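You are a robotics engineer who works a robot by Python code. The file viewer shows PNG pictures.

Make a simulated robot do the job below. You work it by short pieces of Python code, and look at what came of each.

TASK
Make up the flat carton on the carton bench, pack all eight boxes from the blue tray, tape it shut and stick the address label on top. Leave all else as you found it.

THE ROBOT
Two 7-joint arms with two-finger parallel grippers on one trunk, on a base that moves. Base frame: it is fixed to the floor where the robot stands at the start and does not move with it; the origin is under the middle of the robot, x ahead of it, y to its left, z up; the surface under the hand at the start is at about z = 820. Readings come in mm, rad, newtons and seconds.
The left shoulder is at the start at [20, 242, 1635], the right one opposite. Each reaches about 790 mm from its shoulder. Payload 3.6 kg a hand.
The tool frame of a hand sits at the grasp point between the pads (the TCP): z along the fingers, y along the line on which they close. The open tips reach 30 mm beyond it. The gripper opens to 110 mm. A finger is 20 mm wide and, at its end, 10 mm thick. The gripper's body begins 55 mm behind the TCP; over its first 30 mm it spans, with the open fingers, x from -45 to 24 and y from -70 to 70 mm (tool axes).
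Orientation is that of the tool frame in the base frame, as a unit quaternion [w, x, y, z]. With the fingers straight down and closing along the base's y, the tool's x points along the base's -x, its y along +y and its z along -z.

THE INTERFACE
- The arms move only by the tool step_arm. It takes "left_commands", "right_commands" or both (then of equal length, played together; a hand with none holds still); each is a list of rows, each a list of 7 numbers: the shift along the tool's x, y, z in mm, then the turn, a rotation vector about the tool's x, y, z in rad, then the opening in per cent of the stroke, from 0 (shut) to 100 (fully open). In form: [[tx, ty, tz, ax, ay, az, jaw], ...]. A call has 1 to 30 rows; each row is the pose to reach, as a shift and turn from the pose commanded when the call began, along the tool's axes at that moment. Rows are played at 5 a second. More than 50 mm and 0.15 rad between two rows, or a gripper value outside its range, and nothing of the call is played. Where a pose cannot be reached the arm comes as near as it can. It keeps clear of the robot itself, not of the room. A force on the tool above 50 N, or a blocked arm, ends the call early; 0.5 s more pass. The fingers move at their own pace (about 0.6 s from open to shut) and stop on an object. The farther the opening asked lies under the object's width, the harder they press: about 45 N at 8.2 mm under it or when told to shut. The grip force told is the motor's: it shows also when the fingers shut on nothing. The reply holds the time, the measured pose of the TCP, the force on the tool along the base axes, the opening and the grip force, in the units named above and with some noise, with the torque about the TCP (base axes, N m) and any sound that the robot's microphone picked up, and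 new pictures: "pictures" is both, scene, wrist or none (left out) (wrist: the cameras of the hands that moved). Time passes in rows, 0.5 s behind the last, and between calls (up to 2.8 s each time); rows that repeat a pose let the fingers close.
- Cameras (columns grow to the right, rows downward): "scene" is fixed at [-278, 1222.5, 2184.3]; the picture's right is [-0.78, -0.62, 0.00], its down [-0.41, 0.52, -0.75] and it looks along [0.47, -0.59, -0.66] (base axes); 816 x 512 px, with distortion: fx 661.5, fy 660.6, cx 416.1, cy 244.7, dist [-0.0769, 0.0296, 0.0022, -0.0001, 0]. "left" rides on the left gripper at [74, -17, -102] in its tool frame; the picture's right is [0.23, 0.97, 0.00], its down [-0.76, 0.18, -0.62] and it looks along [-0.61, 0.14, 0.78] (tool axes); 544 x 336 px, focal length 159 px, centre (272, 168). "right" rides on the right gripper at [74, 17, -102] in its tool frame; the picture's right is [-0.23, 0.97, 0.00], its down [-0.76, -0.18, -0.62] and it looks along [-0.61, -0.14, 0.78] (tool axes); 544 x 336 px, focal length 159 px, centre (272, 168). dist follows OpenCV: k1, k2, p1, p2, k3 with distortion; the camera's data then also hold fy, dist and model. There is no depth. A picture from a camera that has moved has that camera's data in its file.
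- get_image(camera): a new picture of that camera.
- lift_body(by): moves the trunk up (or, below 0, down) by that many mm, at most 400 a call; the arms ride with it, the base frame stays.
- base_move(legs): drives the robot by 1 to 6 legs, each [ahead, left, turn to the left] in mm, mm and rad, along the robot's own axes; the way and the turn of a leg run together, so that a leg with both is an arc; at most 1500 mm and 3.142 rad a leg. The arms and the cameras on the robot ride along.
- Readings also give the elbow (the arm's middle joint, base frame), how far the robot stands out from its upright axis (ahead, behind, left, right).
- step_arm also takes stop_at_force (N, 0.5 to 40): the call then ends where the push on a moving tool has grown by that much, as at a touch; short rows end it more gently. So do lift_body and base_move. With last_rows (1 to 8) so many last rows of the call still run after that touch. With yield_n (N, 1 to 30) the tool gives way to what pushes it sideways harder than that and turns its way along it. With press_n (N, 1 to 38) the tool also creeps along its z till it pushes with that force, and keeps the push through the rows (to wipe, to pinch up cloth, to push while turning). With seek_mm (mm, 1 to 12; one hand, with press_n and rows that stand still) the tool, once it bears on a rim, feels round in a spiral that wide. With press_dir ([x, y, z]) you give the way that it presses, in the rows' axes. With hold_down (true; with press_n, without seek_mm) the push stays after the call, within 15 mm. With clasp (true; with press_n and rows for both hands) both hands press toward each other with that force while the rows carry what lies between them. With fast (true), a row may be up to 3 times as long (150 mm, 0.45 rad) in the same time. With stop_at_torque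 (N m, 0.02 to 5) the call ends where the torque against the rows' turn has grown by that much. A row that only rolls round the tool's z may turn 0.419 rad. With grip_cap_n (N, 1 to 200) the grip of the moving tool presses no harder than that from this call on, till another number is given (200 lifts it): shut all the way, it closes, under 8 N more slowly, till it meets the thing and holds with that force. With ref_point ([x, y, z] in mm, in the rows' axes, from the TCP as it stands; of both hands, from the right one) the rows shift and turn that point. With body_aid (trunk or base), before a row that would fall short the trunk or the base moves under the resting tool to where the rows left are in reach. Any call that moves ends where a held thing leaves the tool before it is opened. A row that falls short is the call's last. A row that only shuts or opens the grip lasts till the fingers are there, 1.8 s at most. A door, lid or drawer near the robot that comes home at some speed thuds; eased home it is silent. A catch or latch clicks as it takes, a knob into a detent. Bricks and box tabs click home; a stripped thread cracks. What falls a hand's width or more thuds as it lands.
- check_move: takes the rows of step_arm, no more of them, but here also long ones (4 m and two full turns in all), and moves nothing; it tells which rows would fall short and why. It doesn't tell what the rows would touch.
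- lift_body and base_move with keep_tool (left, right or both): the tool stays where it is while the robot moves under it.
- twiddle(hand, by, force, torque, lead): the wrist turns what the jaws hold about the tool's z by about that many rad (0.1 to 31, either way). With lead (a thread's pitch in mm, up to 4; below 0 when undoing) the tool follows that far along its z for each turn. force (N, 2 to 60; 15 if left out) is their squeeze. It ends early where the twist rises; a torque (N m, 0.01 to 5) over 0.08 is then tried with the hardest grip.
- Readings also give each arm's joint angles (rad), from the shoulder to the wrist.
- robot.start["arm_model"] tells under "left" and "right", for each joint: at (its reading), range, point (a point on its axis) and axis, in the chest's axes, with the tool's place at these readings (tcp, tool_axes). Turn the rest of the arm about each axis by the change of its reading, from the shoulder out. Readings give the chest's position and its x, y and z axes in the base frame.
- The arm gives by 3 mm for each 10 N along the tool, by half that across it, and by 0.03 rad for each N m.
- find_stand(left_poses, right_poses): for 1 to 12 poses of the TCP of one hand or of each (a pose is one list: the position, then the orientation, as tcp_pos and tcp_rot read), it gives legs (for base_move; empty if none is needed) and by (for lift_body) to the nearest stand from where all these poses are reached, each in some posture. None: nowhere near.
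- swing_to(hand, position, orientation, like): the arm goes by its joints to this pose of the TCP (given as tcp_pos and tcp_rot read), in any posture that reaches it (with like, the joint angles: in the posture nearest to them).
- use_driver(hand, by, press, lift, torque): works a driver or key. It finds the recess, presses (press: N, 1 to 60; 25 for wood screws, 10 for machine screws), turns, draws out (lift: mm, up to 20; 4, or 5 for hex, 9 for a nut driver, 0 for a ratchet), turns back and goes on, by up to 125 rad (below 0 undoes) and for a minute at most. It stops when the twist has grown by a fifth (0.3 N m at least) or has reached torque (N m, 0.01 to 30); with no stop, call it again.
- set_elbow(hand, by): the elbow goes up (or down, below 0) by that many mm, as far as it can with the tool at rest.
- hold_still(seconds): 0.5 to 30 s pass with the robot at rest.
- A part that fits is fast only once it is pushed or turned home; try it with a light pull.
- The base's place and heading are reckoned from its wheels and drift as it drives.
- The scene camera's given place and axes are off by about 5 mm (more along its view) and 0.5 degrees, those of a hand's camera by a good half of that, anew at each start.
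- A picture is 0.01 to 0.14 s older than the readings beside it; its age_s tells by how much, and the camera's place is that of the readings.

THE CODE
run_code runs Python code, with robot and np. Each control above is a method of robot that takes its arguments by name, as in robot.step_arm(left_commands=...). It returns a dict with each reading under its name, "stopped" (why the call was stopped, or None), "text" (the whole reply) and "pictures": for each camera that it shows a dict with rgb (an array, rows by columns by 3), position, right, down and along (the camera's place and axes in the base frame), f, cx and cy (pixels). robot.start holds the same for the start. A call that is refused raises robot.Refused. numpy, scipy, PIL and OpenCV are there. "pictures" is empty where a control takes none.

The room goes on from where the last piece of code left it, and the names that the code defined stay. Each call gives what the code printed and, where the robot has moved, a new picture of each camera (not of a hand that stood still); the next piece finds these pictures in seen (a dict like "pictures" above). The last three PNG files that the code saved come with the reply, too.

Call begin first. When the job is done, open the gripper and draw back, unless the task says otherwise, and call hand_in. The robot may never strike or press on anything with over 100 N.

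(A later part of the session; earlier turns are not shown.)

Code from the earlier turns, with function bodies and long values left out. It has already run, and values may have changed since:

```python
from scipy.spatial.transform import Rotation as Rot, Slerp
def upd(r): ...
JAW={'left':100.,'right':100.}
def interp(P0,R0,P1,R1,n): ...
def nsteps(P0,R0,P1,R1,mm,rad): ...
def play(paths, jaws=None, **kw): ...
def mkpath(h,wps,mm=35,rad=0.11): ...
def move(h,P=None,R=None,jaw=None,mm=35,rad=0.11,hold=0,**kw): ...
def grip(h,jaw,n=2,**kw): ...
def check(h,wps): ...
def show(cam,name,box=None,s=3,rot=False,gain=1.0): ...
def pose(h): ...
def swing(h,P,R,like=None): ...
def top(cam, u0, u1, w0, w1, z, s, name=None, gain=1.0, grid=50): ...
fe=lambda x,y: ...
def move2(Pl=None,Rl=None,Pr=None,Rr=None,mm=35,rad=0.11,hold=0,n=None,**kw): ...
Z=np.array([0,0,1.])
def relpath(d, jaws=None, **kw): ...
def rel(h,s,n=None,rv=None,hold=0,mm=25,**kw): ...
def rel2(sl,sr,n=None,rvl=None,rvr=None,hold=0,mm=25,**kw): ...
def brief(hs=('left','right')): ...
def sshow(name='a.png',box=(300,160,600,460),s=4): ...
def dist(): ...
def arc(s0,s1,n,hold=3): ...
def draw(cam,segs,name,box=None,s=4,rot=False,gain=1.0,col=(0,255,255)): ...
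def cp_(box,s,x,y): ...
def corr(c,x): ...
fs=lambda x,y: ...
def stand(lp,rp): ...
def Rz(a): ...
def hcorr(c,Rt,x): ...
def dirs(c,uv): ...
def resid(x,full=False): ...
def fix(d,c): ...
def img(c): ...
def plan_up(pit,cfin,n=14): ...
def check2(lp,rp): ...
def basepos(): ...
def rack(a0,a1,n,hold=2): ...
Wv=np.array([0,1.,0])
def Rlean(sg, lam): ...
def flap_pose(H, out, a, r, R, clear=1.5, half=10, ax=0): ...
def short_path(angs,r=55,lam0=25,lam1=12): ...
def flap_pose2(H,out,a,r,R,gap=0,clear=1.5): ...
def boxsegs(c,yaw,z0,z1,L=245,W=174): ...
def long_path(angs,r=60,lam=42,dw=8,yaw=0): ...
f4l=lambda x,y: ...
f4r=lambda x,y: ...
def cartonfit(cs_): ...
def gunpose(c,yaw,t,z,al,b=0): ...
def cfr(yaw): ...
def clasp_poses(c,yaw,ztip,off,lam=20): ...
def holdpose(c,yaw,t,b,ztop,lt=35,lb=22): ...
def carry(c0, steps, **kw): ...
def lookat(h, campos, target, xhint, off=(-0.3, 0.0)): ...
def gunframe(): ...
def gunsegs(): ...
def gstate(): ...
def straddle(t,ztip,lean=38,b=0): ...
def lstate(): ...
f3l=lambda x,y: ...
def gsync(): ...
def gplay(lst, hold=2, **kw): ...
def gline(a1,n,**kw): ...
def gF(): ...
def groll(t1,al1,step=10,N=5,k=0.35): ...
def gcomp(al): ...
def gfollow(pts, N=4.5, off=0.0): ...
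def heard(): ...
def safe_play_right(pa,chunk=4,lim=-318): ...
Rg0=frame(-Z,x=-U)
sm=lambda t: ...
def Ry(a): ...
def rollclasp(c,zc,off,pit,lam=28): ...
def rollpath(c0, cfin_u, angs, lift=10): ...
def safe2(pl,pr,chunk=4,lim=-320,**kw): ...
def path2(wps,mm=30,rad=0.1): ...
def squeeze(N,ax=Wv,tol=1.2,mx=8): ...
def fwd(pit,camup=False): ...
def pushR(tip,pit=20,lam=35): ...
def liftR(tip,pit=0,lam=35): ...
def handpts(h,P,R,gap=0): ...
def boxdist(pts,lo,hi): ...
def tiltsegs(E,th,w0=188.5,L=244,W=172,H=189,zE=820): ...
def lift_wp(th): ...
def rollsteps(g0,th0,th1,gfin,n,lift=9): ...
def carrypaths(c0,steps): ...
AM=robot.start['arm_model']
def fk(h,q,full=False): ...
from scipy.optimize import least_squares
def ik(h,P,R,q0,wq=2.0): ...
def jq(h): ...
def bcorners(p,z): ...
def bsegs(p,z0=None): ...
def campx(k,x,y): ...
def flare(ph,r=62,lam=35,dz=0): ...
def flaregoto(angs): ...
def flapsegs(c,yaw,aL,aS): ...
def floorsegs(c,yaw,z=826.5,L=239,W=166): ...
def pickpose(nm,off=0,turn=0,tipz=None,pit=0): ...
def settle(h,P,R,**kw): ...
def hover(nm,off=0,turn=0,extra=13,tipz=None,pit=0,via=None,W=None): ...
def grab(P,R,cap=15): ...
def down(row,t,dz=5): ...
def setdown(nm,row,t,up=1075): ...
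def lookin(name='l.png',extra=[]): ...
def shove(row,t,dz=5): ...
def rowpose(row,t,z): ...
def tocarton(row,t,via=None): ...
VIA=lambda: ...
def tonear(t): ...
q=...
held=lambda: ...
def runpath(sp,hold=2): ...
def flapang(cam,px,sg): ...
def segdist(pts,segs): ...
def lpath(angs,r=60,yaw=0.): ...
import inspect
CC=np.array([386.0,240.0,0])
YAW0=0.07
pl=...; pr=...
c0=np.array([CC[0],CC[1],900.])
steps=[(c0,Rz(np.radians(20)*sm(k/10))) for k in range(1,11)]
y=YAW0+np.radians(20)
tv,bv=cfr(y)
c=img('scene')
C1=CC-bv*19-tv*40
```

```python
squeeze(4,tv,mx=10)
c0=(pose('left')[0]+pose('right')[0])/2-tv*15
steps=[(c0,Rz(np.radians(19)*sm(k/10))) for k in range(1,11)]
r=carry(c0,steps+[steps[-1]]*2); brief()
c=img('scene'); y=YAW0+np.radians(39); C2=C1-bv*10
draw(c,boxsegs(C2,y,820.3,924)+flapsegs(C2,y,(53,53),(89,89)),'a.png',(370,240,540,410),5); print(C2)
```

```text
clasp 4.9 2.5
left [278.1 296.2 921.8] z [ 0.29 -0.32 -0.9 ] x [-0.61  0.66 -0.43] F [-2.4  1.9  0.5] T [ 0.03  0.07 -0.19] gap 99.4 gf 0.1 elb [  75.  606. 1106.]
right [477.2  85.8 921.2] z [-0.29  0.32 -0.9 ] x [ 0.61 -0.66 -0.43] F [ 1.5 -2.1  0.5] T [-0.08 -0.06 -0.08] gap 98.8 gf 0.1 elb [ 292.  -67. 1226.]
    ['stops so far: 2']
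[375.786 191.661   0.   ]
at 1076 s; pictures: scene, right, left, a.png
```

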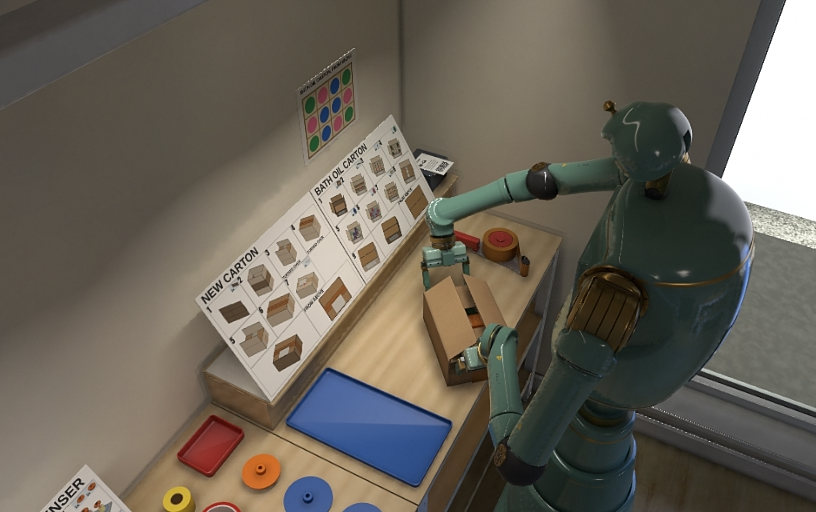

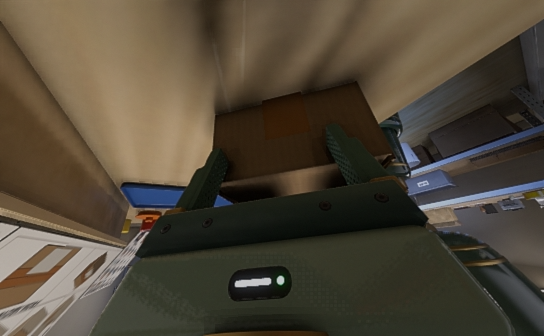

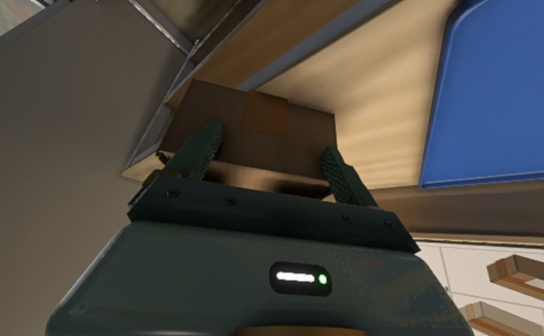

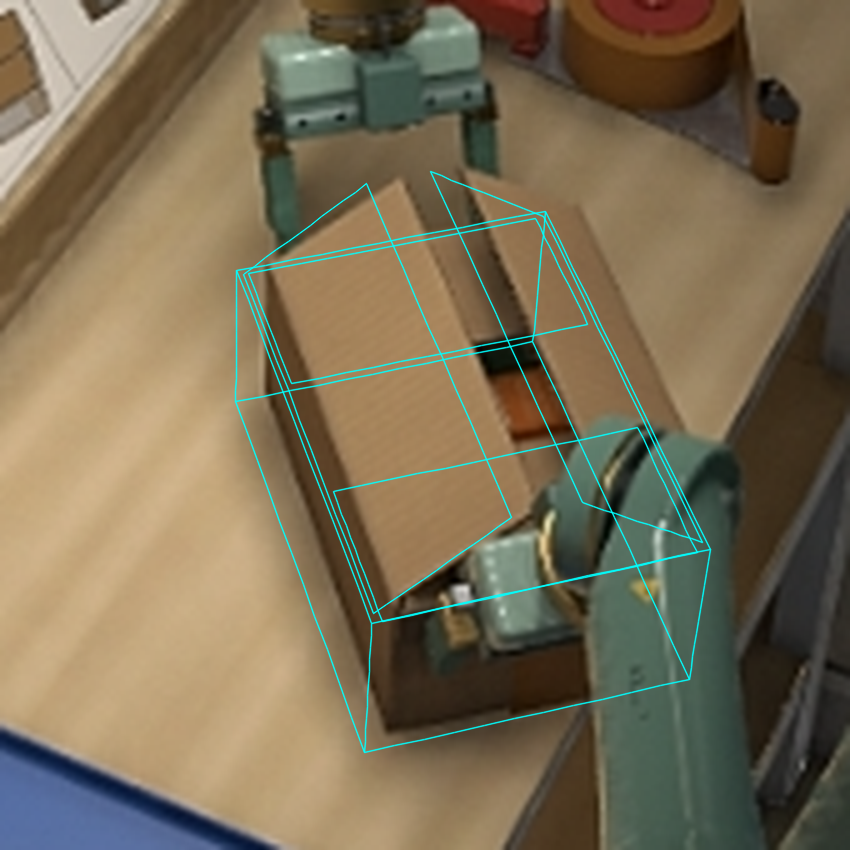

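```python
y=YAW0+np.radians(39); tv,bv=cfr(y)
rel2(tv*4,-tv*14,n=3,hold=1)
rel2(-bv*19,Z*125,n=6,hold=1); brief()
P,R=pose('left')
r=move('left',P-tv*92,R,mm=5,hold=2); brief()
c=img('scene'); C3=C2-bv*15-tv*91
draw(c,boxsegs(C3,y,820.3,924)+flapsegs(C3,y,(53,53),(89,89)),'a.png',(370,220,540,390),5); print(C3)
```

```text
left [260.7 285.2 921.1] z [ 0.3  -0.32 -0.9 ] x [-0.62  0.65 -0.44] F [0.3 0.7 0.7] T [-0.02  0.02  0.  ] gap 99.4 gf 0.1 elb [  66.  602. 1102.]
right [ 485.8   76.4 1047.8] z [-0.29  0.32 -0.9 ] x [ 0.61 -0.66 -0.44] F [-0.1  0.6  0. ] T [-0.01 -0.03  0.02] gap 98.8 gf 0.0 elb [ 303. -134. 1292.]
    ['stops so far: 2']
left [323.5 217.1 920. ] z [ 0.3  -0.32 -0.9 ] x [-0.62  0.65 -0.44] F [-1.3  2.3  0.4] T [0.01 0.02 0.06] gap 99.4 gf 0.0 elb [ 114.  524. 1089.]
right [ 485.4   76.7 1047.6] z [-0.3   0.32 -0.9 ] x [ 0.62 -0.65 -0.44] F [0.5 0.3 0.5] T [ 0.06 -0.03 -0.03] gap 98.8 gf 0.0 elb [ 303. -134. 1292.]
    ['stops so far: 2']
[426.892 114.887   0.   ]
at 1083 s; pictures: scene, right, left, a.png
```

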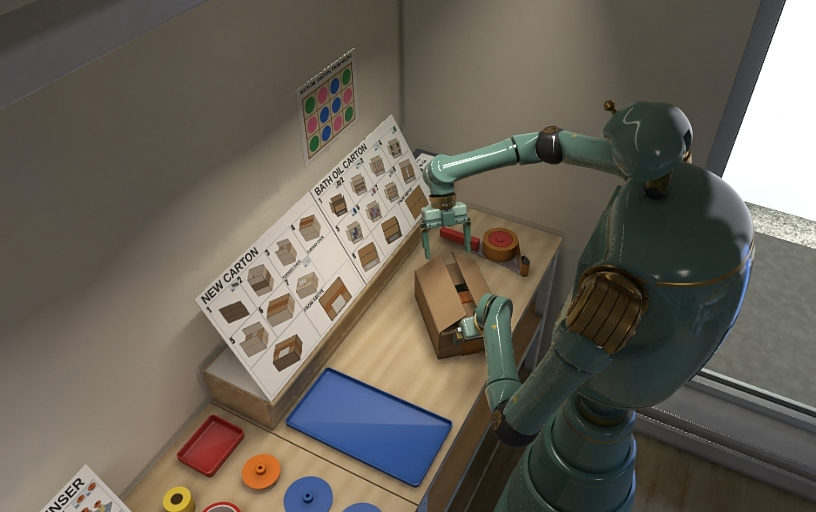

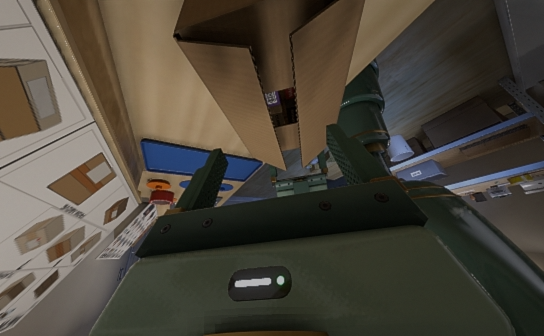

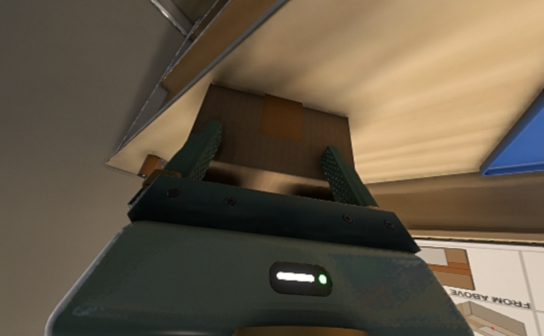

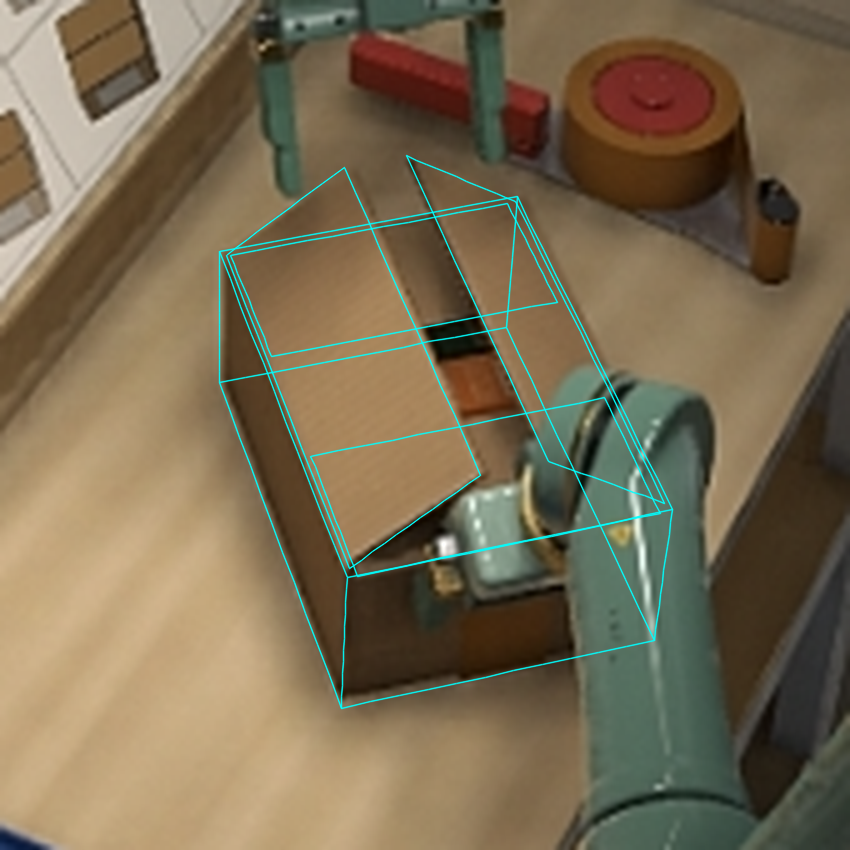

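```python
P,R=pose('left')
pa=mkpath('left',[(P+tv*10,R),(P+tv*25+Z*125+Wv*60,R)]); play({'left':pa}); brief()
c=img('scene'); cl=img('left'); cr=img('right')
C3=np.array([425.5,114,0]); y=np.radians(43)
draw(c,boxsegs(C3,y,823,924)+flapsegs(C3,y,(53,53),(89,89)),'a.png',(390,230,530,370),6)
show(c,'b.png',(390,230,530,370),6)
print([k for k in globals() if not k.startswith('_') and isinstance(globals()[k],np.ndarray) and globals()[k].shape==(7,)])
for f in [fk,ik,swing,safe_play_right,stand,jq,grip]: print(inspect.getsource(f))
```

```text
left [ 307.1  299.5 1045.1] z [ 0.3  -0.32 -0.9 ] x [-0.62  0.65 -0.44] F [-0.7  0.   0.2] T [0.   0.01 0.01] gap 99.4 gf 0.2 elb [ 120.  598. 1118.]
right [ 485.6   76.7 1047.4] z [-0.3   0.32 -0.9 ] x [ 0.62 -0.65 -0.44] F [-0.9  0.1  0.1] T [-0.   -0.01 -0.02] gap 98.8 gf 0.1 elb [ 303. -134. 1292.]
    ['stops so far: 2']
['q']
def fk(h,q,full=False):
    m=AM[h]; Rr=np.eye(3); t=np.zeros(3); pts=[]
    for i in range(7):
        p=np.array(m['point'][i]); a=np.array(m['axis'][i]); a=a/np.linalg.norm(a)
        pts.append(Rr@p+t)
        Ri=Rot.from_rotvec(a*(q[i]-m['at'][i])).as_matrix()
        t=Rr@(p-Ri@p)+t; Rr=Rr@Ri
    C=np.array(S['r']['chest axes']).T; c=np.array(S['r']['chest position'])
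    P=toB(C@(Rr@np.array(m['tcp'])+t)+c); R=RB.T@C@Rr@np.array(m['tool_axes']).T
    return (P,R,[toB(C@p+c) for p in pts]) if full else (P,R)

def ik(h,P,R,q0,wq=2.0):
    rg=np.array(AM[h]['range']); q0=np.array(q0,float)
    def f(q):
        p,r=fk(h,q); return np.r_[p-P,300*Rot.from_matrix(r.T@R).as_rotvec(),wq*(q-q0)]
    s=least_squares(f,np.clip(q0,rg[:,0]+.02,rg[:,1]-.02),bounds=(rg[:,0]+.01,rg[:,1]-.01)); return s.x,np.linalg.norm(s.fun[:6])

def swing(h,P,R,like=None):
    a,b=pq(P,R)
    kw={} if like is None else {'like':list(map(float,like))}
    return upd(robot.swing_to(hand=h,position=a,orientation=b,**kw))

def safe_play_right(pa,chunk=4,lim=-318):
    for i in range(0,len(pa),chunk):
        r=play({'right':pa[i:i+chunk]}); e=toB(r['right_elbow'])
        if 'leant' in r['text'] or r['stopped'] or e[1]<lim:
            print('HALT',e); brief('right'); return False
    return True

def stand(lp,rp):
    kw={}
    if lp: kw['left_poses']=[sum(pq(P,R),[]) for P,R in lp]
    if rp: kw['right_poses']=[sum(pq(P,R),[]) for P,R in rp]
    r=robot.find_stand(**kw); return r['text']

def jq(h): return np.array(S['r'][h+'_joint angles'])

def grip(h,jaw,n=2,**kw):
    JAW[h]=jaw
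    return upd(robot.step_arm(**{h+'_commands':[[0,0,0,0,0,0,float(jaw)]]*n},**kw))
at 1085 s; pictures: scene, left, a.png, b.png
```

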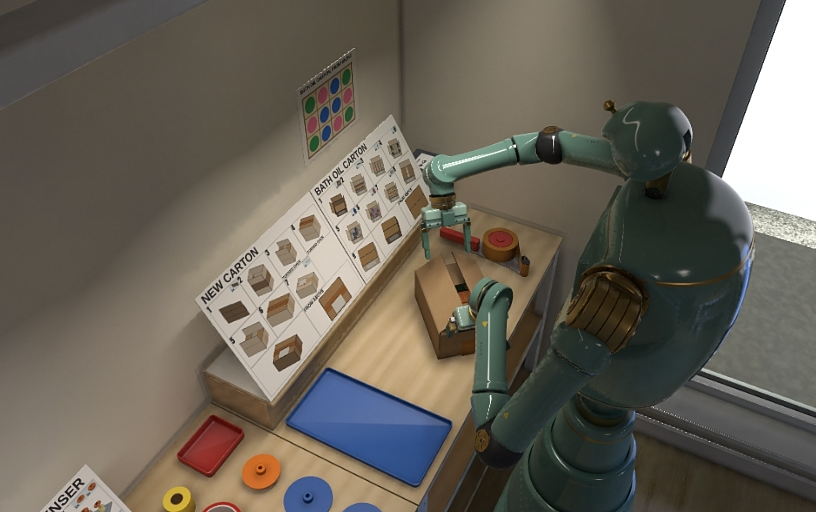

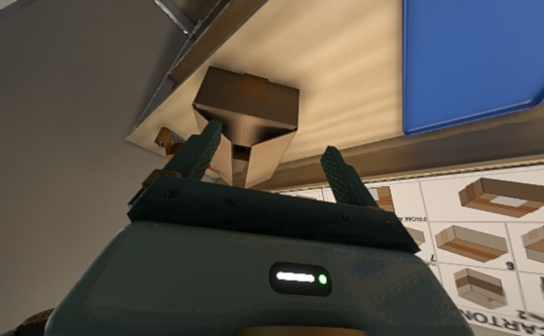

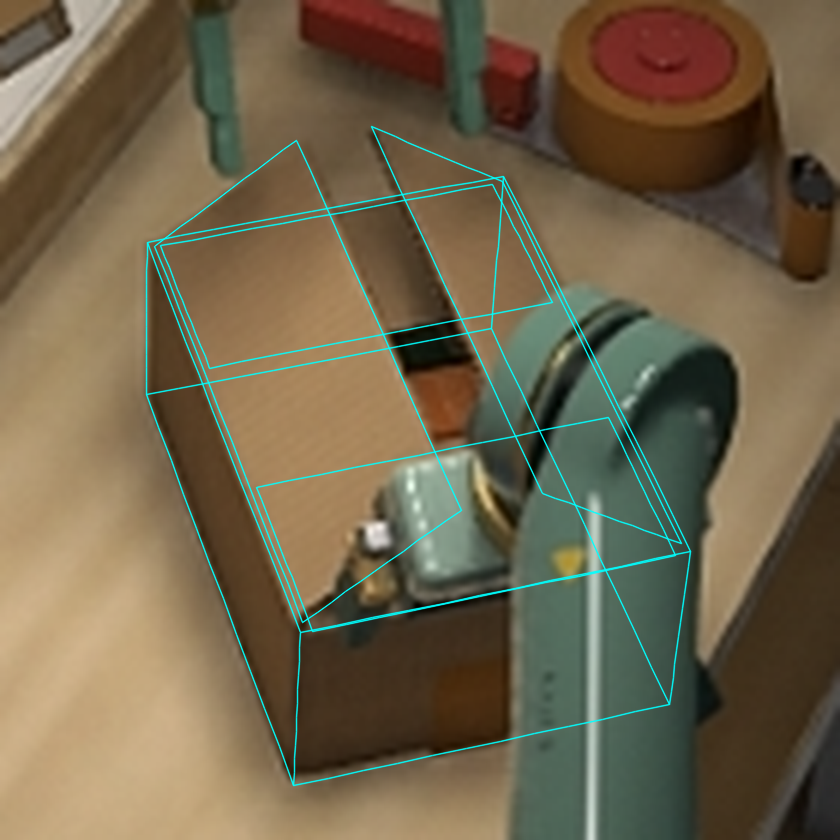

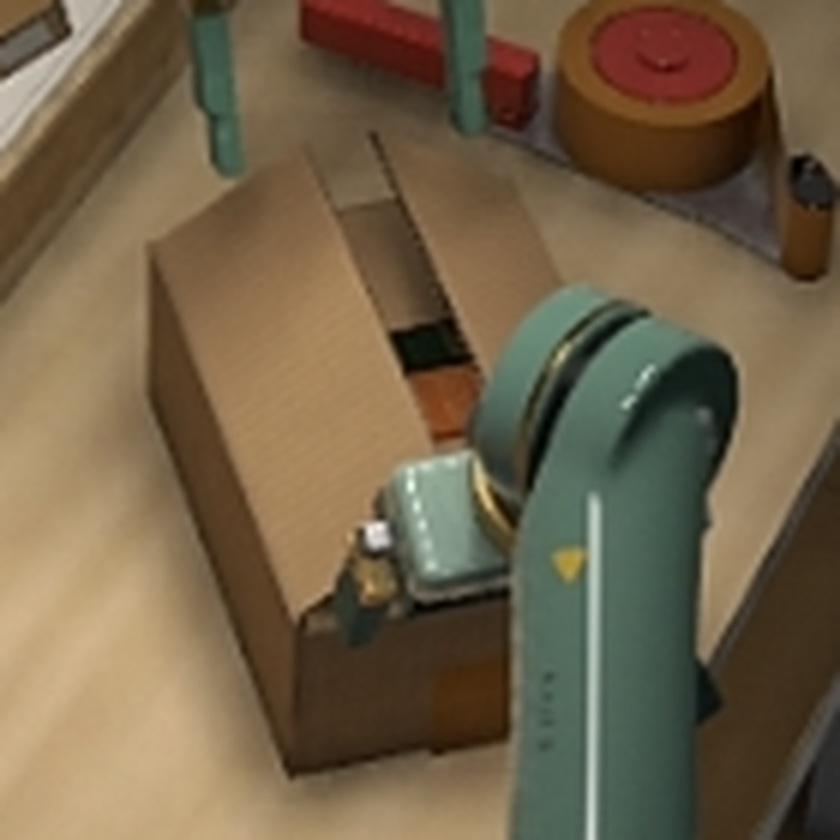

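```python
C3=np.array([424.,113,0]); y=np.radians(42.5)
draw(cl,boxsegs(C3,y,823,922)+flapsegs(C3,y,(53,53),(89,89))[:8],'a.png',(175,50,325,200),6,gain=1.5)
draw(cr,boxsegs(C3,y,823,922)+flapsegs(C3,y,(53,53),(89,89))[:8],'b.png',(160,0,380,190),4.5,gain=1.5)
print(q, np.array(AM['right']['range']).round(2).tolist())
```

```text
[ 0.788  0.354 -1.367  1.598  1.347 -1.778 -1.39 ] [[-1.15, 2.97], [-0.4, 2.57], [-2.57, 2.57], [0.03, 2.51], [-2.86, 2.86], [-2.86, 2.86], [-3.0, 3.0]]
at 1085 s; pictures: a.png, b.png
```

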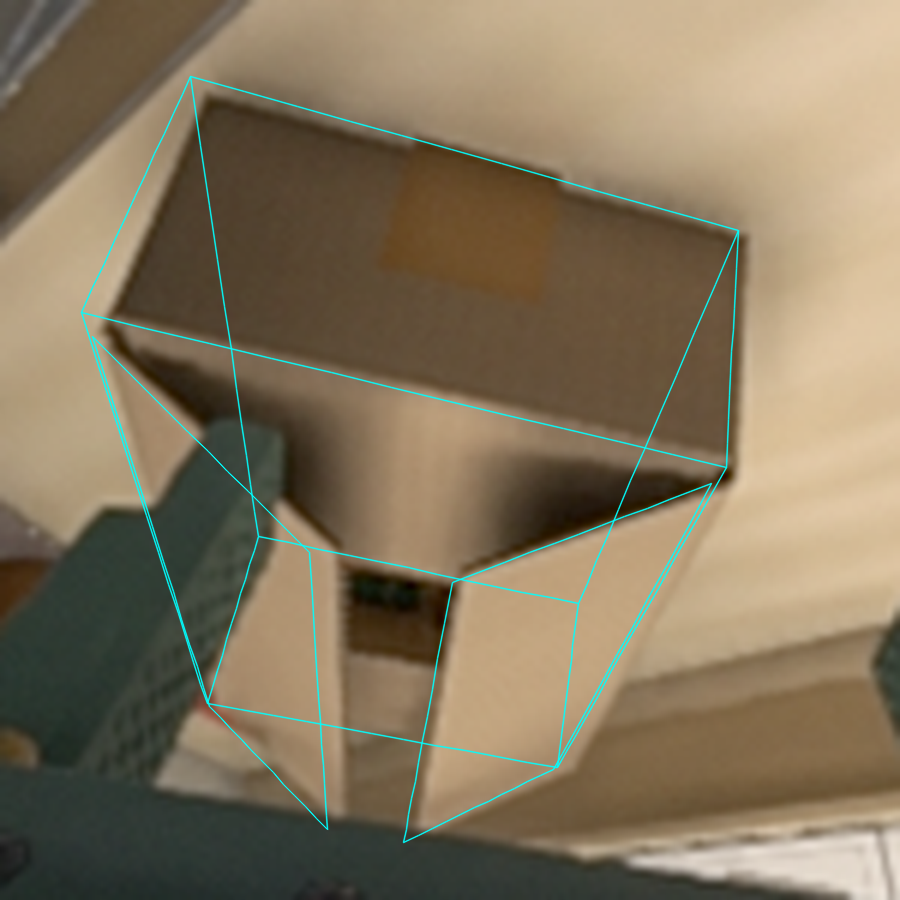

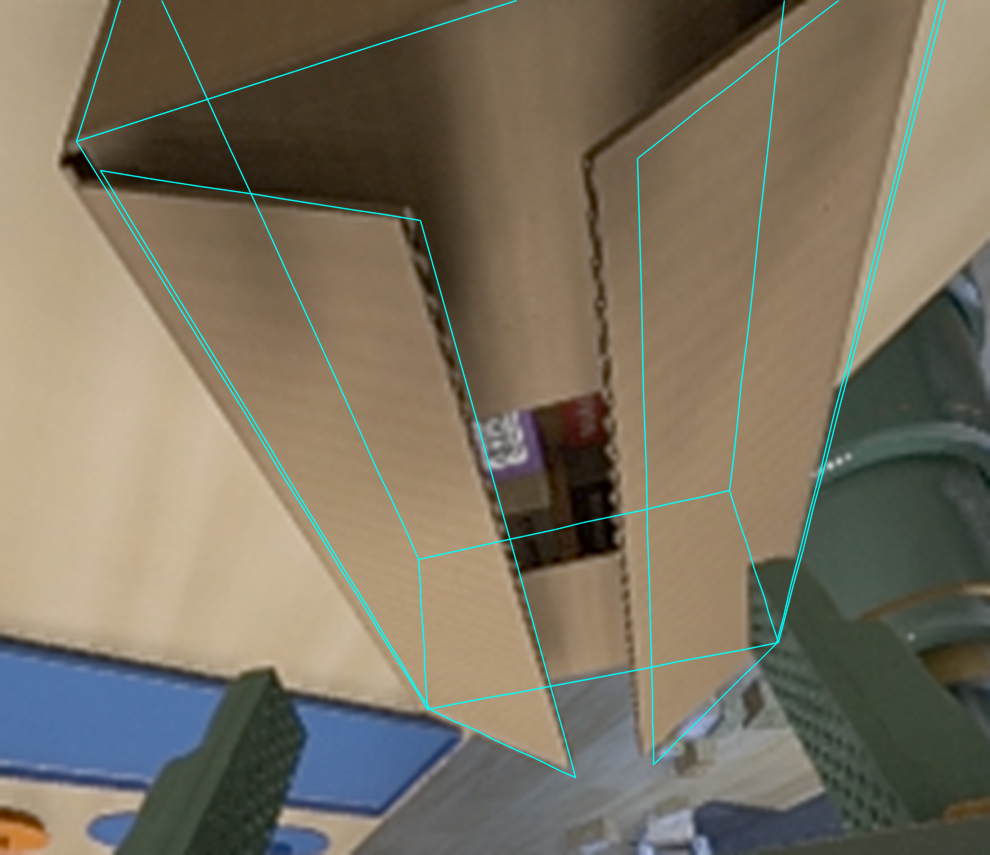

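```python
CC=np.array([424.,113,0])+cfr(np.radians(42.5))[1]*4; YAW=np.radians(42.5); print(CC)
P,R,pts=fk('right',jq('right'),True); print(np.round(pts,0), basepos(), jq('right'))
def fkb(h,q,base,head,chz,full=False):
    # hypothetical stand
    C=Rz(head); c=np.array([base[0],base[1],chz])+C@np.array([10.,0,0])
    m=AM[h]; Rr=np.eye(3); t=np.zeros(3); pts=[]
    for i in range(7):
        p=np.array(m['point'][i]); a=np.array(m['axis'][i]); a=a/np.linalg.norm(a)
        pts.append(Rr@p+t); Ri=Rot.from_rotvec(a*(q[i]-m['at'][i])).as_matrix()
        t=Rr@(p-Ri@p)+t; Rr=Rr@Ri
    C=C@Ry_(0.03)
    P=C@(Rr@np.array(m['tcp'])+t)+c; R=C@Rr@np.array(m['tool_axes']).T
    return (P,R,[C@p+c for p in pts]) if full else (P,R)
Ry_=lambda a:Rot.from_rotvec([0,a,0]).as_matrix()
def ikb(h,P,R,q0,st,wq=2.0):
    rg=np.array(AM[h]['range']); q0=np.array(q0,float)
    def f(q):
        p,r=fkb(h,q,*st); return np.r_[p-P,300*Rot.from_matrix(r.T@R).as_rotvec(),wq*(q-q0)]
    s=least_squares(f,np.clip(q0,rg[:,0]+.02,rg[:,1]-.02),bounds=(rg[:,0]+.01,rg[:,1]-.01)); return s.x,np.linalg.norm(s.fun[:6])
print(fkb('right',jq('right'),(-10.9,212.5),0.001,1379)[0],pose('right')[0])
Pg=np.array([521.5,-181,854.])
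for st in [((-16,237),0.135,1300),((-11,212),0,1300),((-11,212),0,1250),((-18,247),0,1250)]:
    for q0 in (q,jq('right'),[0.6,0.2,-0.8,1.2,1.0,-1.5,-1.5]):
        for dz in (0,200):
            s,e=ikb('right',Pg+Z*dz,Rg0,q0,st); print(st,dz,s.round(2),round(e,1),fkb('right',s,*st,True)[2][3].round(0))
```

```text
[426.949 115.702   0.   ]
[[  20.   40. 1379.]
 [  20.  -28. 1379.]
 [ 102.  -67. 1355.]
 [ 303. -131. 1294.]
 [ 391. -100. 1267.]
 [ 541.   17. 1221.]
 [ 525.   35. 1171.]] (array([-11. , 212.5]), 0.001, array([   0.,  214., 1379.])) [ 1.311  0.431 -1.58   1.068  2.361 -1.665 -1.258]
[ 484.1     76.643 1049.986] [ 485.617   76.654 1047.4  ]
((-16, 237), 0.135, 1300) 0 [ 1.43  0.87 -2.27  1.11 -1.56  0.88 -2.99] 30.9 [ 287. -191. 1244.]
((-16, 237), 0.135, 1300) 200 [ 1.32  0.98 -1.41  2.37  2.5  -2.85 -2.99] 330.8 [ 268. -214. 1250.]
((-16, 237), 0.135, 1300) 0 [ 1.25  0.83 -1.95  0.86  2.13 -1.09  0.41] 0.1 [ 284. -181. 1210.]
((-16, 237), 0.135, 1300) 200 [ 1.67  1.11 -1.86  1.3   2.15 -1.62  0.8 ] 0.1 [ 244. -241. 1302.]
((-16, 237), 0.135, 1300) 0 [ 0.63  0.57 -0.2   0.86  1.14 -1.77  0.45] 0.1 [ 240. -138. 1097.]
((-16, 237), 0.135, 1300) 200 [ 1.07  1.06 -0.93  1.3   1.97 -2.04  0.97] 0.1 [ 238. -235. 1227.]
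((-11, 212), 0, 1300) 0 [ 1.42  0.64 -2.25  1.02 -1.56  0.92 -2.99] 33.2 [ 275. -198. 1235.]
((-11, 212), 0, 1300) 200 [ 1.36  0.78 -1.43  2.29  2.5  -2.85 -2.99] 330.2 [ 254. -230. 1246.]
((-11, 212), 0, 1300) 0 [ 1.25  0.57 -1.95  0.69  2.15 -1.16  0.41] 0.1 [ 275. -177. 1196.]
((-11, 212), 0, 1300) 200 [ 1.74  0.83 -2.02  1.2   2.24 -1.53  0.77] 0.1 [ 249. -242. 1319.]
((-11, 212), 0, 1300) 0 [ 0.8   0.39 -0.33  0.69  1.03 -1.72  0.42] 0.0 [ 243. -139. 1110.]
((-11, 212), 0, 1300) 200 [ 1.18  0.8  -1.01  1.2   1.92 -2.09  1.  ] 0.1 [ 239. -237. 1219.]
((-11, 212), 0, 1250) 0 [ 1.56  0.69 -2.3   1.13 -1.56  0.99 -2.99] 28.4 [ 272. -211. 1220.]
((-11, 212), 0, 1250) 200 [ 1.43  0.8  -1.35  2.29  2.63 -2.85 -2.99] 324.9 [ 253. -234. 1215.]
((-11, 212), 0, 1250) 0 [ 1.38  0.68 -1.97  0.91  2.12 -1.23  0.55] 0.1 [ 269. -206. 1183.]
((-11, 212), 0, 1250) 200 [ 1.87  0.83 -2.07  1.22  2.33 -1.62  0.8 ] 0.1 [ 244. -242. 1297.]
((-11, 212), 0, 1250) 0 [ 0.76  0.38 -0.16  0.92  1.05 -2.01  0.56] 0.1 [ 235. -140. 1052.]
((-11, 212), 0, 1250) 200 [ 1.37  0.85 -1.18  1.22  2.08 -2.13  1.06] 0.1 [ 242. -246. 1208.]
((-18, 247), 0, 1250) 0 [ 1.57  0.72 -2.33  1.13 -1.57  0.95 -2.99] 44.6 [ 259. -186. 1223.]
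((-18, 247), 0, 1250) 200 [ 1.44  0.84 -1.39  2.3   2.6  -2.85 -2.99] 346.5 [ 238. -209. 1219.]
((-18, 247), 0, 1250) 0 [ 1.35  0.66 -1.93  0.74  2.18 -1.27  0.4 ] 0.1 [ 263. -165. 1174.]
((-18, 247), 0, 1250) 200 [ 1.83  0.84 -2.03  1.09  2.34 -1.67  0.7 ] 0.1 [ 237. -209. 1288.]
((-18, 247), 0, 1250) 0 [ 0.86  0.45 -0.3   0.74  1.12 -1.87  0.45] 0.1 [ 240. -124. 1079.]
((-18, 247), 0, 1250) 200 [ 1.33  0.83 -1.07  1.09  2.03 -2.17  0.95] 0.1 [ 236. -208. 1202.]
at 1085 s; pictures: none, as the robot has not moved
```

```python
ZT=926.
def simpath(h,poses,q0,st,verbose=True,lab=None):
    qq=np.array(q0,float); out=[]
    for i,(P,R) in enumerate(poses):
        qq,e=ikb(h,P,R,qq,st); pts=fkb(h,qq,*st,True)[2]; out.append((qq,e,pts))
        if verbose and (lab is None or i in lab): print(i,P.round(0),qq.round(2),'err %.1f'%e,'elb',pts[3].round(0),'wr',pts[5].round(0))
    return out
def densify(wps,mm=40,rad=0.15):
    out=[wps[0]]; idx=[0]
    for a,b in zip(wps[:-1],wps[1:]):
        out+=interp(*a,*b,nsteps(*a,*b,mm,rad)); idx.append(len(out)-1)
    return out,idx
g=lambda t,z,al:gunpose(CC,YAW,t,z,al)
wps=[(Pg,Rg0),(Pg+np.array([0,30,190]),Rg0),g(-165,ZT+70,103),g(-160,ZT-46,103),g(-134,ZT-46,103),g(-134,ZT,103),g(-115,ZT+11,100),g(15,ZT+11,80)]
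print(np.degrees(Rot.from_matrix(Rg0.T@wps[2][1]).magnitude()))
ps,idx=densify(wps)
for st in [((-11,212),0,1260),((-29,257),0,1246),((-20,235),0,1250)]:
    for q0 in ([1.38,0.68,-1.97,0.91,2.12,-1.23,0.55],[0.76,0.38,-0.16,0.92,1.05,-2.01,0.56]):
        print(st); o=simpath('right',ps,q0,st,lab=idx)
```

```text
93.7166416689315
((-11, 212), 0, 1260)
0 [ 522. -181.  854.] [ 1.36  0.67 -1.97  0.88  2.12 -1.21  0.53] err 0.0 elb [ 270. -201. 1186.] wr [ 522. -181. 1044.]
5 [ 522. -151. 1044.] [ 1.8   0.8  -2.01  1.27  2.27 -1.6   0.88] err 0.0 elb [ 252. -236. 1294.] wr [ 522. -151. 1234.]
16 [ 586.  -64. 1181.] [ 0.88  1.   -0.79  1.58  2.51 -0.42 -0.84] err 0.0 elb [ 172. -281. 1152.] wr [ 446. -193. 1181.]
19 [ 583.  -61. 1065.] [ 0.58  0.8  -0.57  1.42  2.6  -0.55 -1.17] err 0.0 elb [ 158. -243. 1077.] wr [ 442. -189. 1065.]
20 [ 565.  -41. 1065.] [ 0.53  0.83 -0.59  1.54  2.56 -0.45 -1.17] err 0.0 elb [ 147. -249. 1076.] wr [ 425. -170. 1065.]
22 [ 565.  -41. 1111.] [ 0.64  0.93 -0.68  1.63  2.53 -0.36 -1.05] err 0.0 elb [ 153. -268. 1107.] wr [ 425. -170. 1111.]
23 [ 546.  -20. 1126.] [ 0.67  0.99 -0.76  1.77  2.46 -0.22 -1.05] err 0.0 elb [ 148. -280. 1123.] wr [ 405. -149. 1126.]
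28 [ 412.  126. 1136.] [ 1.01  1.   -1.42  2.36  2.46  0.7  -1.88] err 0.0 elb [ 181. -277. 1157.] wr [ 271.   -2. 1137.]
((-11, 212), 0, 1260)
0 [ 522. -181.  854.] [ 0.76  0.37 -0.17  0.88  1.03 -1.96  0.53] err 0.0 elb [ 236. -139. 1062.] wr [ 522. -181. 1044.]
5 [ 522. -151. 1044.] [ 0.97  0.53 -0.38  1.27  1.97 -2.83  1.44] err 0.0 elb [ 257. -178. 1120.] wr [ 522. -151. 1234.]
16 [ 586.  -64. 1181.] [ 0.73  0.01  0.52  1.58  1.6  -1.71 -0.2 ] err 0.0 elb [ 239.  -49. 1038.] wr [ 446. -193. 1181.]
19 [ 583.  -61. 1065.] [ 0.6  -0.06  0.62  1.42  1.64 -1.66 -0.55] err 0.0 elb [ 207.  -29. 1010.] wr [ 442. -189. 1065.]
20 [ 565.  -41. 1065.] [ 0.54 -0.11  0.61  1.54  1.62 -1.66 -0.51] err 0.0 elb [191. -12. 999.] wr [ 425. -170. 1065.]
22 [ 565.  -41. 1111.] [ 0.58 -0.09  0.56  1.63  1.6  -1.68 -0.36] err 0.0 elb [ 202.  -17. 1006.] wr [ 425. -170. 1111.]
23 [ 546.  -20. 1126.] [ 0.53 -0.14  0.52  1.77  1.58 -1.69 -0.33] err 0.0 elb [190.  -2. 999.] wr [ 405. -149. 1126.]
28 [ 412.  126. 1136.] [ 0.04 -0.39  0.09  2.36  1.24 -1.52 -0.56] err 0.0 elb [ 51.  87. 971.] wr [ 271.   -2. 1137.]
((-29, 257), 0, 1246)
0 [ 522. -181.  854.] [ 1.32  0.6  -1.89  0.57  2.23 -1.32  0.32] err 0.0 elb [ 260. -138. 1162.] wr [ 522. -181. 1044.]
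5 [ 522. -151. 1044.] [ 1.77  0.79 -1.95  1.06  2.31 -1.68  0.74] err 0.0 elb [ 237. -188. 1275.] wr [ 522. -151. 1234.]
16 [ 586.  -64. 1181.] [ 0.99  1.02 -0.86  1.41  2.74 -0.58 -0.95] err 0.0 elb [ 161. -239. 1157.] wr [ 446. -193. 1181.]
19 [ 583.  -61. 1065.] [ 0.72  0.87 -0.69  1.26  2.84 -0.68 -1.25] err 0.0 elb [ 155. -210. 1093.] wr [ 442. -189. 1065.]
20 [ 565.  -41. 1065.] [ 0.65  0.9  -0.68  1.4   2.82 -0.57 -1.28] err 0.0 elb [ 140. -218. 1090.] wr [ 425. -170. 1065.]
22 [ 565.  -41. 1111.] [ 0.75  0.98 -0.75  1.48  2.79 -0.5  -1.17] err 0.0 elb [ 142. -233. 1117.] wr [ 425. -170. 1111.]
23 [ 546.  -20. 1126.] [ 0.74  1.04 -0.78  1.64  2.73 -0.37 -1.18] err 0.0 elb [ 132. -243. 1126.] wr [ 405. -149. 1126.]
28 [ 412.  126. 1136.] [ 0.94  1.13 -1.26  2.32  2.56  0.48 -1.8 ] err 0.0 elb [ 131. -255. 1155.] wr [ 271.   -2. 1137.]
((-29, 257), 0, 1246)
0 [ 522. -181.  854.] [ 0.95  0.41 -0.21  0.57  0.98 -1.8   0.33] err 0.1 elb [ 247. -103. 1093.] wr [ 522. -181. 1044.]
5 [ 522. -151. 1044.] [ 1.05  0.45 -0.18  1.06  1.73 -2.85  1.2 ] err 0.1 elb [ 257. -116. 1122.] wr [ 522. -151. 1234.]
16 [ 586.  -64. 1181.] [ 0.85  0.1   0.58  1.41  1.65 -1.77 -0.24] err 0.0 elb [ 242.  -32. 1052.] wr [ 446. -193. 1181.]
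19 [ 583.  -61. 1065.] [ 0.72  0.04  0.69  1.26  1.66 -1.73 -0.56] err 0.0 elb [ 215.  -16. 1019.] wr [ 442. -189. 1065.]
20 [ 565.  -41. 1065.] [ 0.65 -0.02  0.67  1.4   1.66 -1.73 -0.51] err 0.0 elb [ 200.    2. 1005.] wr [ 425. -170. 1065.]
22 [ 565.  -41. 1111.] [ 0.69  0.    0.63  1.48  1.65 -1.75 -0.36] err 0.0 elb [ 210.   -3. 1013.] wr [ 425. -170. 1111.]
23 [ 546.  -20. 1126.] [ 0.64 -0.04  0.59  1.64  1.64 -1.77 -0.32] err 0.0 elb [ 199.   13. 1003.] wr [ 405. -149. 1126.]
28 [ 412.  126. 1136.] [ 0.2  -0.39  0.29  2.33  1.41 -1.74 -0.48] err 0.0 elb [ 78. 126. 963.] wr [ 271.   -2. 1137.]
((-20, 235), 0, 1250)
0 [ 522. -181.  854.] [ 1.35  0.65 -1.93  0.76  2.17 -1.27  0.44] err 0.0 elb [ 263. -175. 1175.] wr [ 522. -181. 1044.]
5 [ 522. -151. 1044.] [ 1.79  0.8  -1.98  1.17  2.3  -1.65  0.81] err 0.0 elb [ 243. -213. 1283.] wr [ 522. -151. 1234.]
16 [ 586.  -64. 1181.] [ 0.94  1.02 -0.83  1.5   2.64 -0.49 -0.91] err 0.0 elb [ 166. -261. 1154.] wr [ 446. -193. 1181.]
19 [ 583.  -61. 1065.] [ 0.65  0.85 -0.64  1.35  2.74 -0.6  -1.22] err 0.0 elb [ 156. -229. 1085.] wr [ 442. -189. 1065.]
20 [ 565.  -41. 1065.] [ 0.6   0.88 -0.64  1.48  2.71 -0.5  -1.23] err 0.0 elb [ 143. -235. 1082.] wr [ 425. -170. 1065.]
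22 [ 565.  -41. 1111.] [ 0.7   0.96 -0.72  1.56  2.68 -0.42 -1.12] err 0.0 elb [ 147. -252. 1112.] wr [ 425. -170. 1111.]
23 [ 546.  -20. 1126.] [ 0.71  1.02 -0.77  1.71  2.61 -0.29 -1.13] err 0.0 elb [ 139. -262. 1123.] wr [ 405. -149. 1126.]
28 [ 412.  126. 1136.] [ 1.    1.07 -1.35  2.35  2.52  0.59 -1.84] err 0.0 elb [ 156. -267. 1156.] wr [ 271.   -2. 1137.]
((-20, 235), 0, 1250)
0 [ 522. -181.  854.] [ 0.84  0.4  -0.18  0.76  1.02 -1.91  0.45] err 0.0 elb [ 239. -122. 1071.] wr [ 522. -181. 1044.]
5 [ 522. -151. 1044.] [ 1.02  0.51 -0.31  1.17  1.91 -2.85  1.35] err 0.0 elb [ 255. -151. 1120.] wr [ 522. -151. 1234.]
16 [ 586.  -64. 1181.] [ 0.79  0.06  0.55  1.5   1.63 -1.75 -0.21] err 0.0 elb [ 242.  -40. 1043.] wr [ 446. -193. 1181.]
19 [ 583.  -61. 1065.] [ 0.66 -0.01  0.66  1.35  1.65 -1.7  -0.54] err 0.0 elb [ 213.  -21. 1011.] wr [ 442. -189. 1065.]
20 [ 565.  -41. 1065.] [ 0.6  -0.07  0.64  1.48  1.64 -1.71 -0.5 ] err 0.0 elb [197.  -3. 999.] wr [ 425. -170. 1065.]
22 [ 565.  -41. 1111.] [ 0.64 -0.05  0.6   1.56  1.63 -1.73 -0.35] err 0.0 elb [ 208.   -9. 1007.] wr [ 425. -170. 1111.]
23 [ 546.  -20. 1126.] [ 0.59 -0.09  0.56  1.71  1.61 -1.74 -0.31] err 0.0 elb [196.   6. 999.] wr [ 405. -149. 1126.]
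28 [ 412.  126. 1136.] [ 0.13 -0.39  0.19  2.35  1.33 -1.64 -0.51] err 0.0 elb [ 67. 107. 963.] wr [ 271.   -2. 1137.]
at 1085 s; pictures: none, as the robot has not moved
```

```python
r=upd(robot.base_move(legs=[[-18,44,0]])); print(basepos()); brief()
JAW['right']=45
P,R=pose('right')
pa=mkpath('right',[(P+Z*15,R),(np.array([500,-120,1030.]),Rg0)],mm=30,rad=0.12)
print(check('right',pa[::3]+[pa[-1]]))
ok=safe_play_right(pa); brief('right'); print(jq('right'))
r=upd(robot.lift_body(by=-130,keep_tool='both')); brief(); print(basepos(),jq('right'))
```

```text
(array([-29.7, 254.6]), 0.002, array([ -17.,  255., 1379.]))
left [ 289.9  340.5 1044.5] z [ 0.3  -0.32 -0.9 ] x [-0.62  0.65 -0.44] F [ 0.  -0.4 -0.5] T [-0.01 -0.03  0.01] gap 99.4 gf 0.0 elb [ 104.  640. 1116.]
right [ 467.1  118.5 1047.5] z [-0.3   0.32 -0.9 ] x [ 0.61 -0.66 -0.44] F [-0.6  0.6  0.5] T [ 0.02 -0.02  0.  ] gap 98.8 gf 0.0 elb [ 286.  -92. 1294.]
    ['stops so far: 2']
every row is in reach
right [ 500.2 -120.6 1031.9] z [ 0.01 -0.   -1.  ] x [-1.   -0.   -0.01] F [-0.2  0.   0.7] T [-0.03  0.01  0.02] gap 49.1 gf 0.2 elb [ 245. -182. 1348.]
    ['stops so far: 2']
[ 1.531  0.764 -2.012  1.145  2.091 -1.292  0.714]
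left [ 290.4  341.5 1044.8] z [ 0.3  -0.32 -0.9 ] x [-0.62  0.65 -0.44] F [ 0.2 -0.2  0.2] T [ 0.02  0.02 -0.01] gap 99.4 gf 0.0 elb [ 177.  641. 1061.]
right [ 499.9 -120.1 1032.1] z [ 0.01 -0.   -1.  ] x [-1.    0.   -0.01] F [ 0.5 -0.3  0.1] T [ 0.02 -0.04  0.03] gap 49.1 gf 0.1 elb [ 236. -207. 1308.]
    ['left hand out of reach, approached as far as the arm can: row 1', 'stops so far: 2']
(array([-29.6, 254.4]), 0.002, array([  -2.,  257., 1291.])) [ 1.772  0.88  -2.016  1.354  2.157 -1.482  0.864]
at 1095 s; pictures: scene, right, left
```

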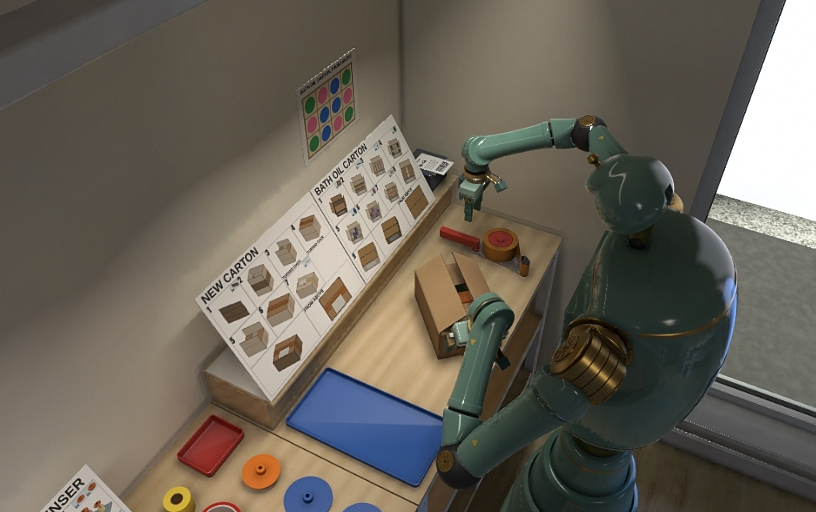

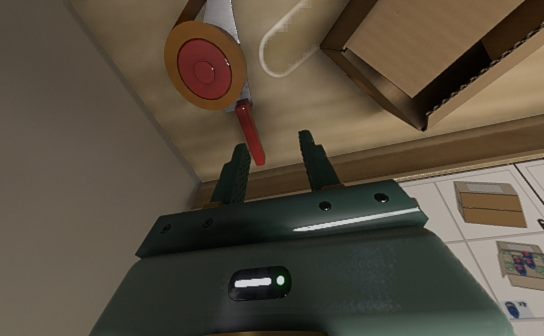

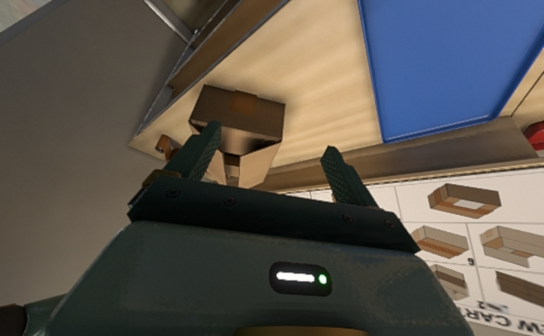

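```python
P,R=pose('left'); move('left',np.array([375,345,1030.]),R)
P,R=pose('right'); ok=safe_play_right(mkpath('right',[(np.array([521.5,-181,930.]),Rg0)],mm=25))
r=upd(robot.lift_body(by=-42,keep_tool='both')); brief(); print(basepos(),jq('right'))
move('right',np.array([521.5,-181,925.]),Rg0,hold=2); brief('right')
cr=img('right')
top(cr,300,640,-290,-110,866,3,'a.png',gain=1.4,grid=50)
show(cr,'b.png',(150,0,400,230),4,gain=1.3)
```

```text
left [ 374.   342.6 1031.5] z [ 0.3  -0.32 -0.9 ] x [-0.62  0.65 -0.44] F [-1.2  0.   0.1] T [-0.01 -0.01  0.01] gap 99.4 gf 0.1 elb [ 226.  626. 1042.]
right [ 521.6 -178.5  932.2] z [ 0.01 -0.   -1.  ] x [-1.    0.   -0.01] F [ 0.2 -0.2  0.4] T [0.   0.02 0.01] gap 49.1 gf 0.1 elb [ 253. -199. 1226.]
    ['stops so far: 2']
(array([-29.7, 254.5]), 0.002, array([   7.,  256., 1250.])) [ 1.628  0.852 -1.972  1.079  2.15  -1.389  0.592]
right [ 522.7 -180.8  925.3] z [ 0.  0. -1.] x [-1.  0. -0.] F [ 1.5 -0.4 -0.6] T [-0.   -0.02  0.  ] gap 49.1 gf 0.1 elb [ 255. -201. 1222.]
    ['stops so far: 2']
at 1100 s; pictures: scene, right, left, a.png, b.png
```

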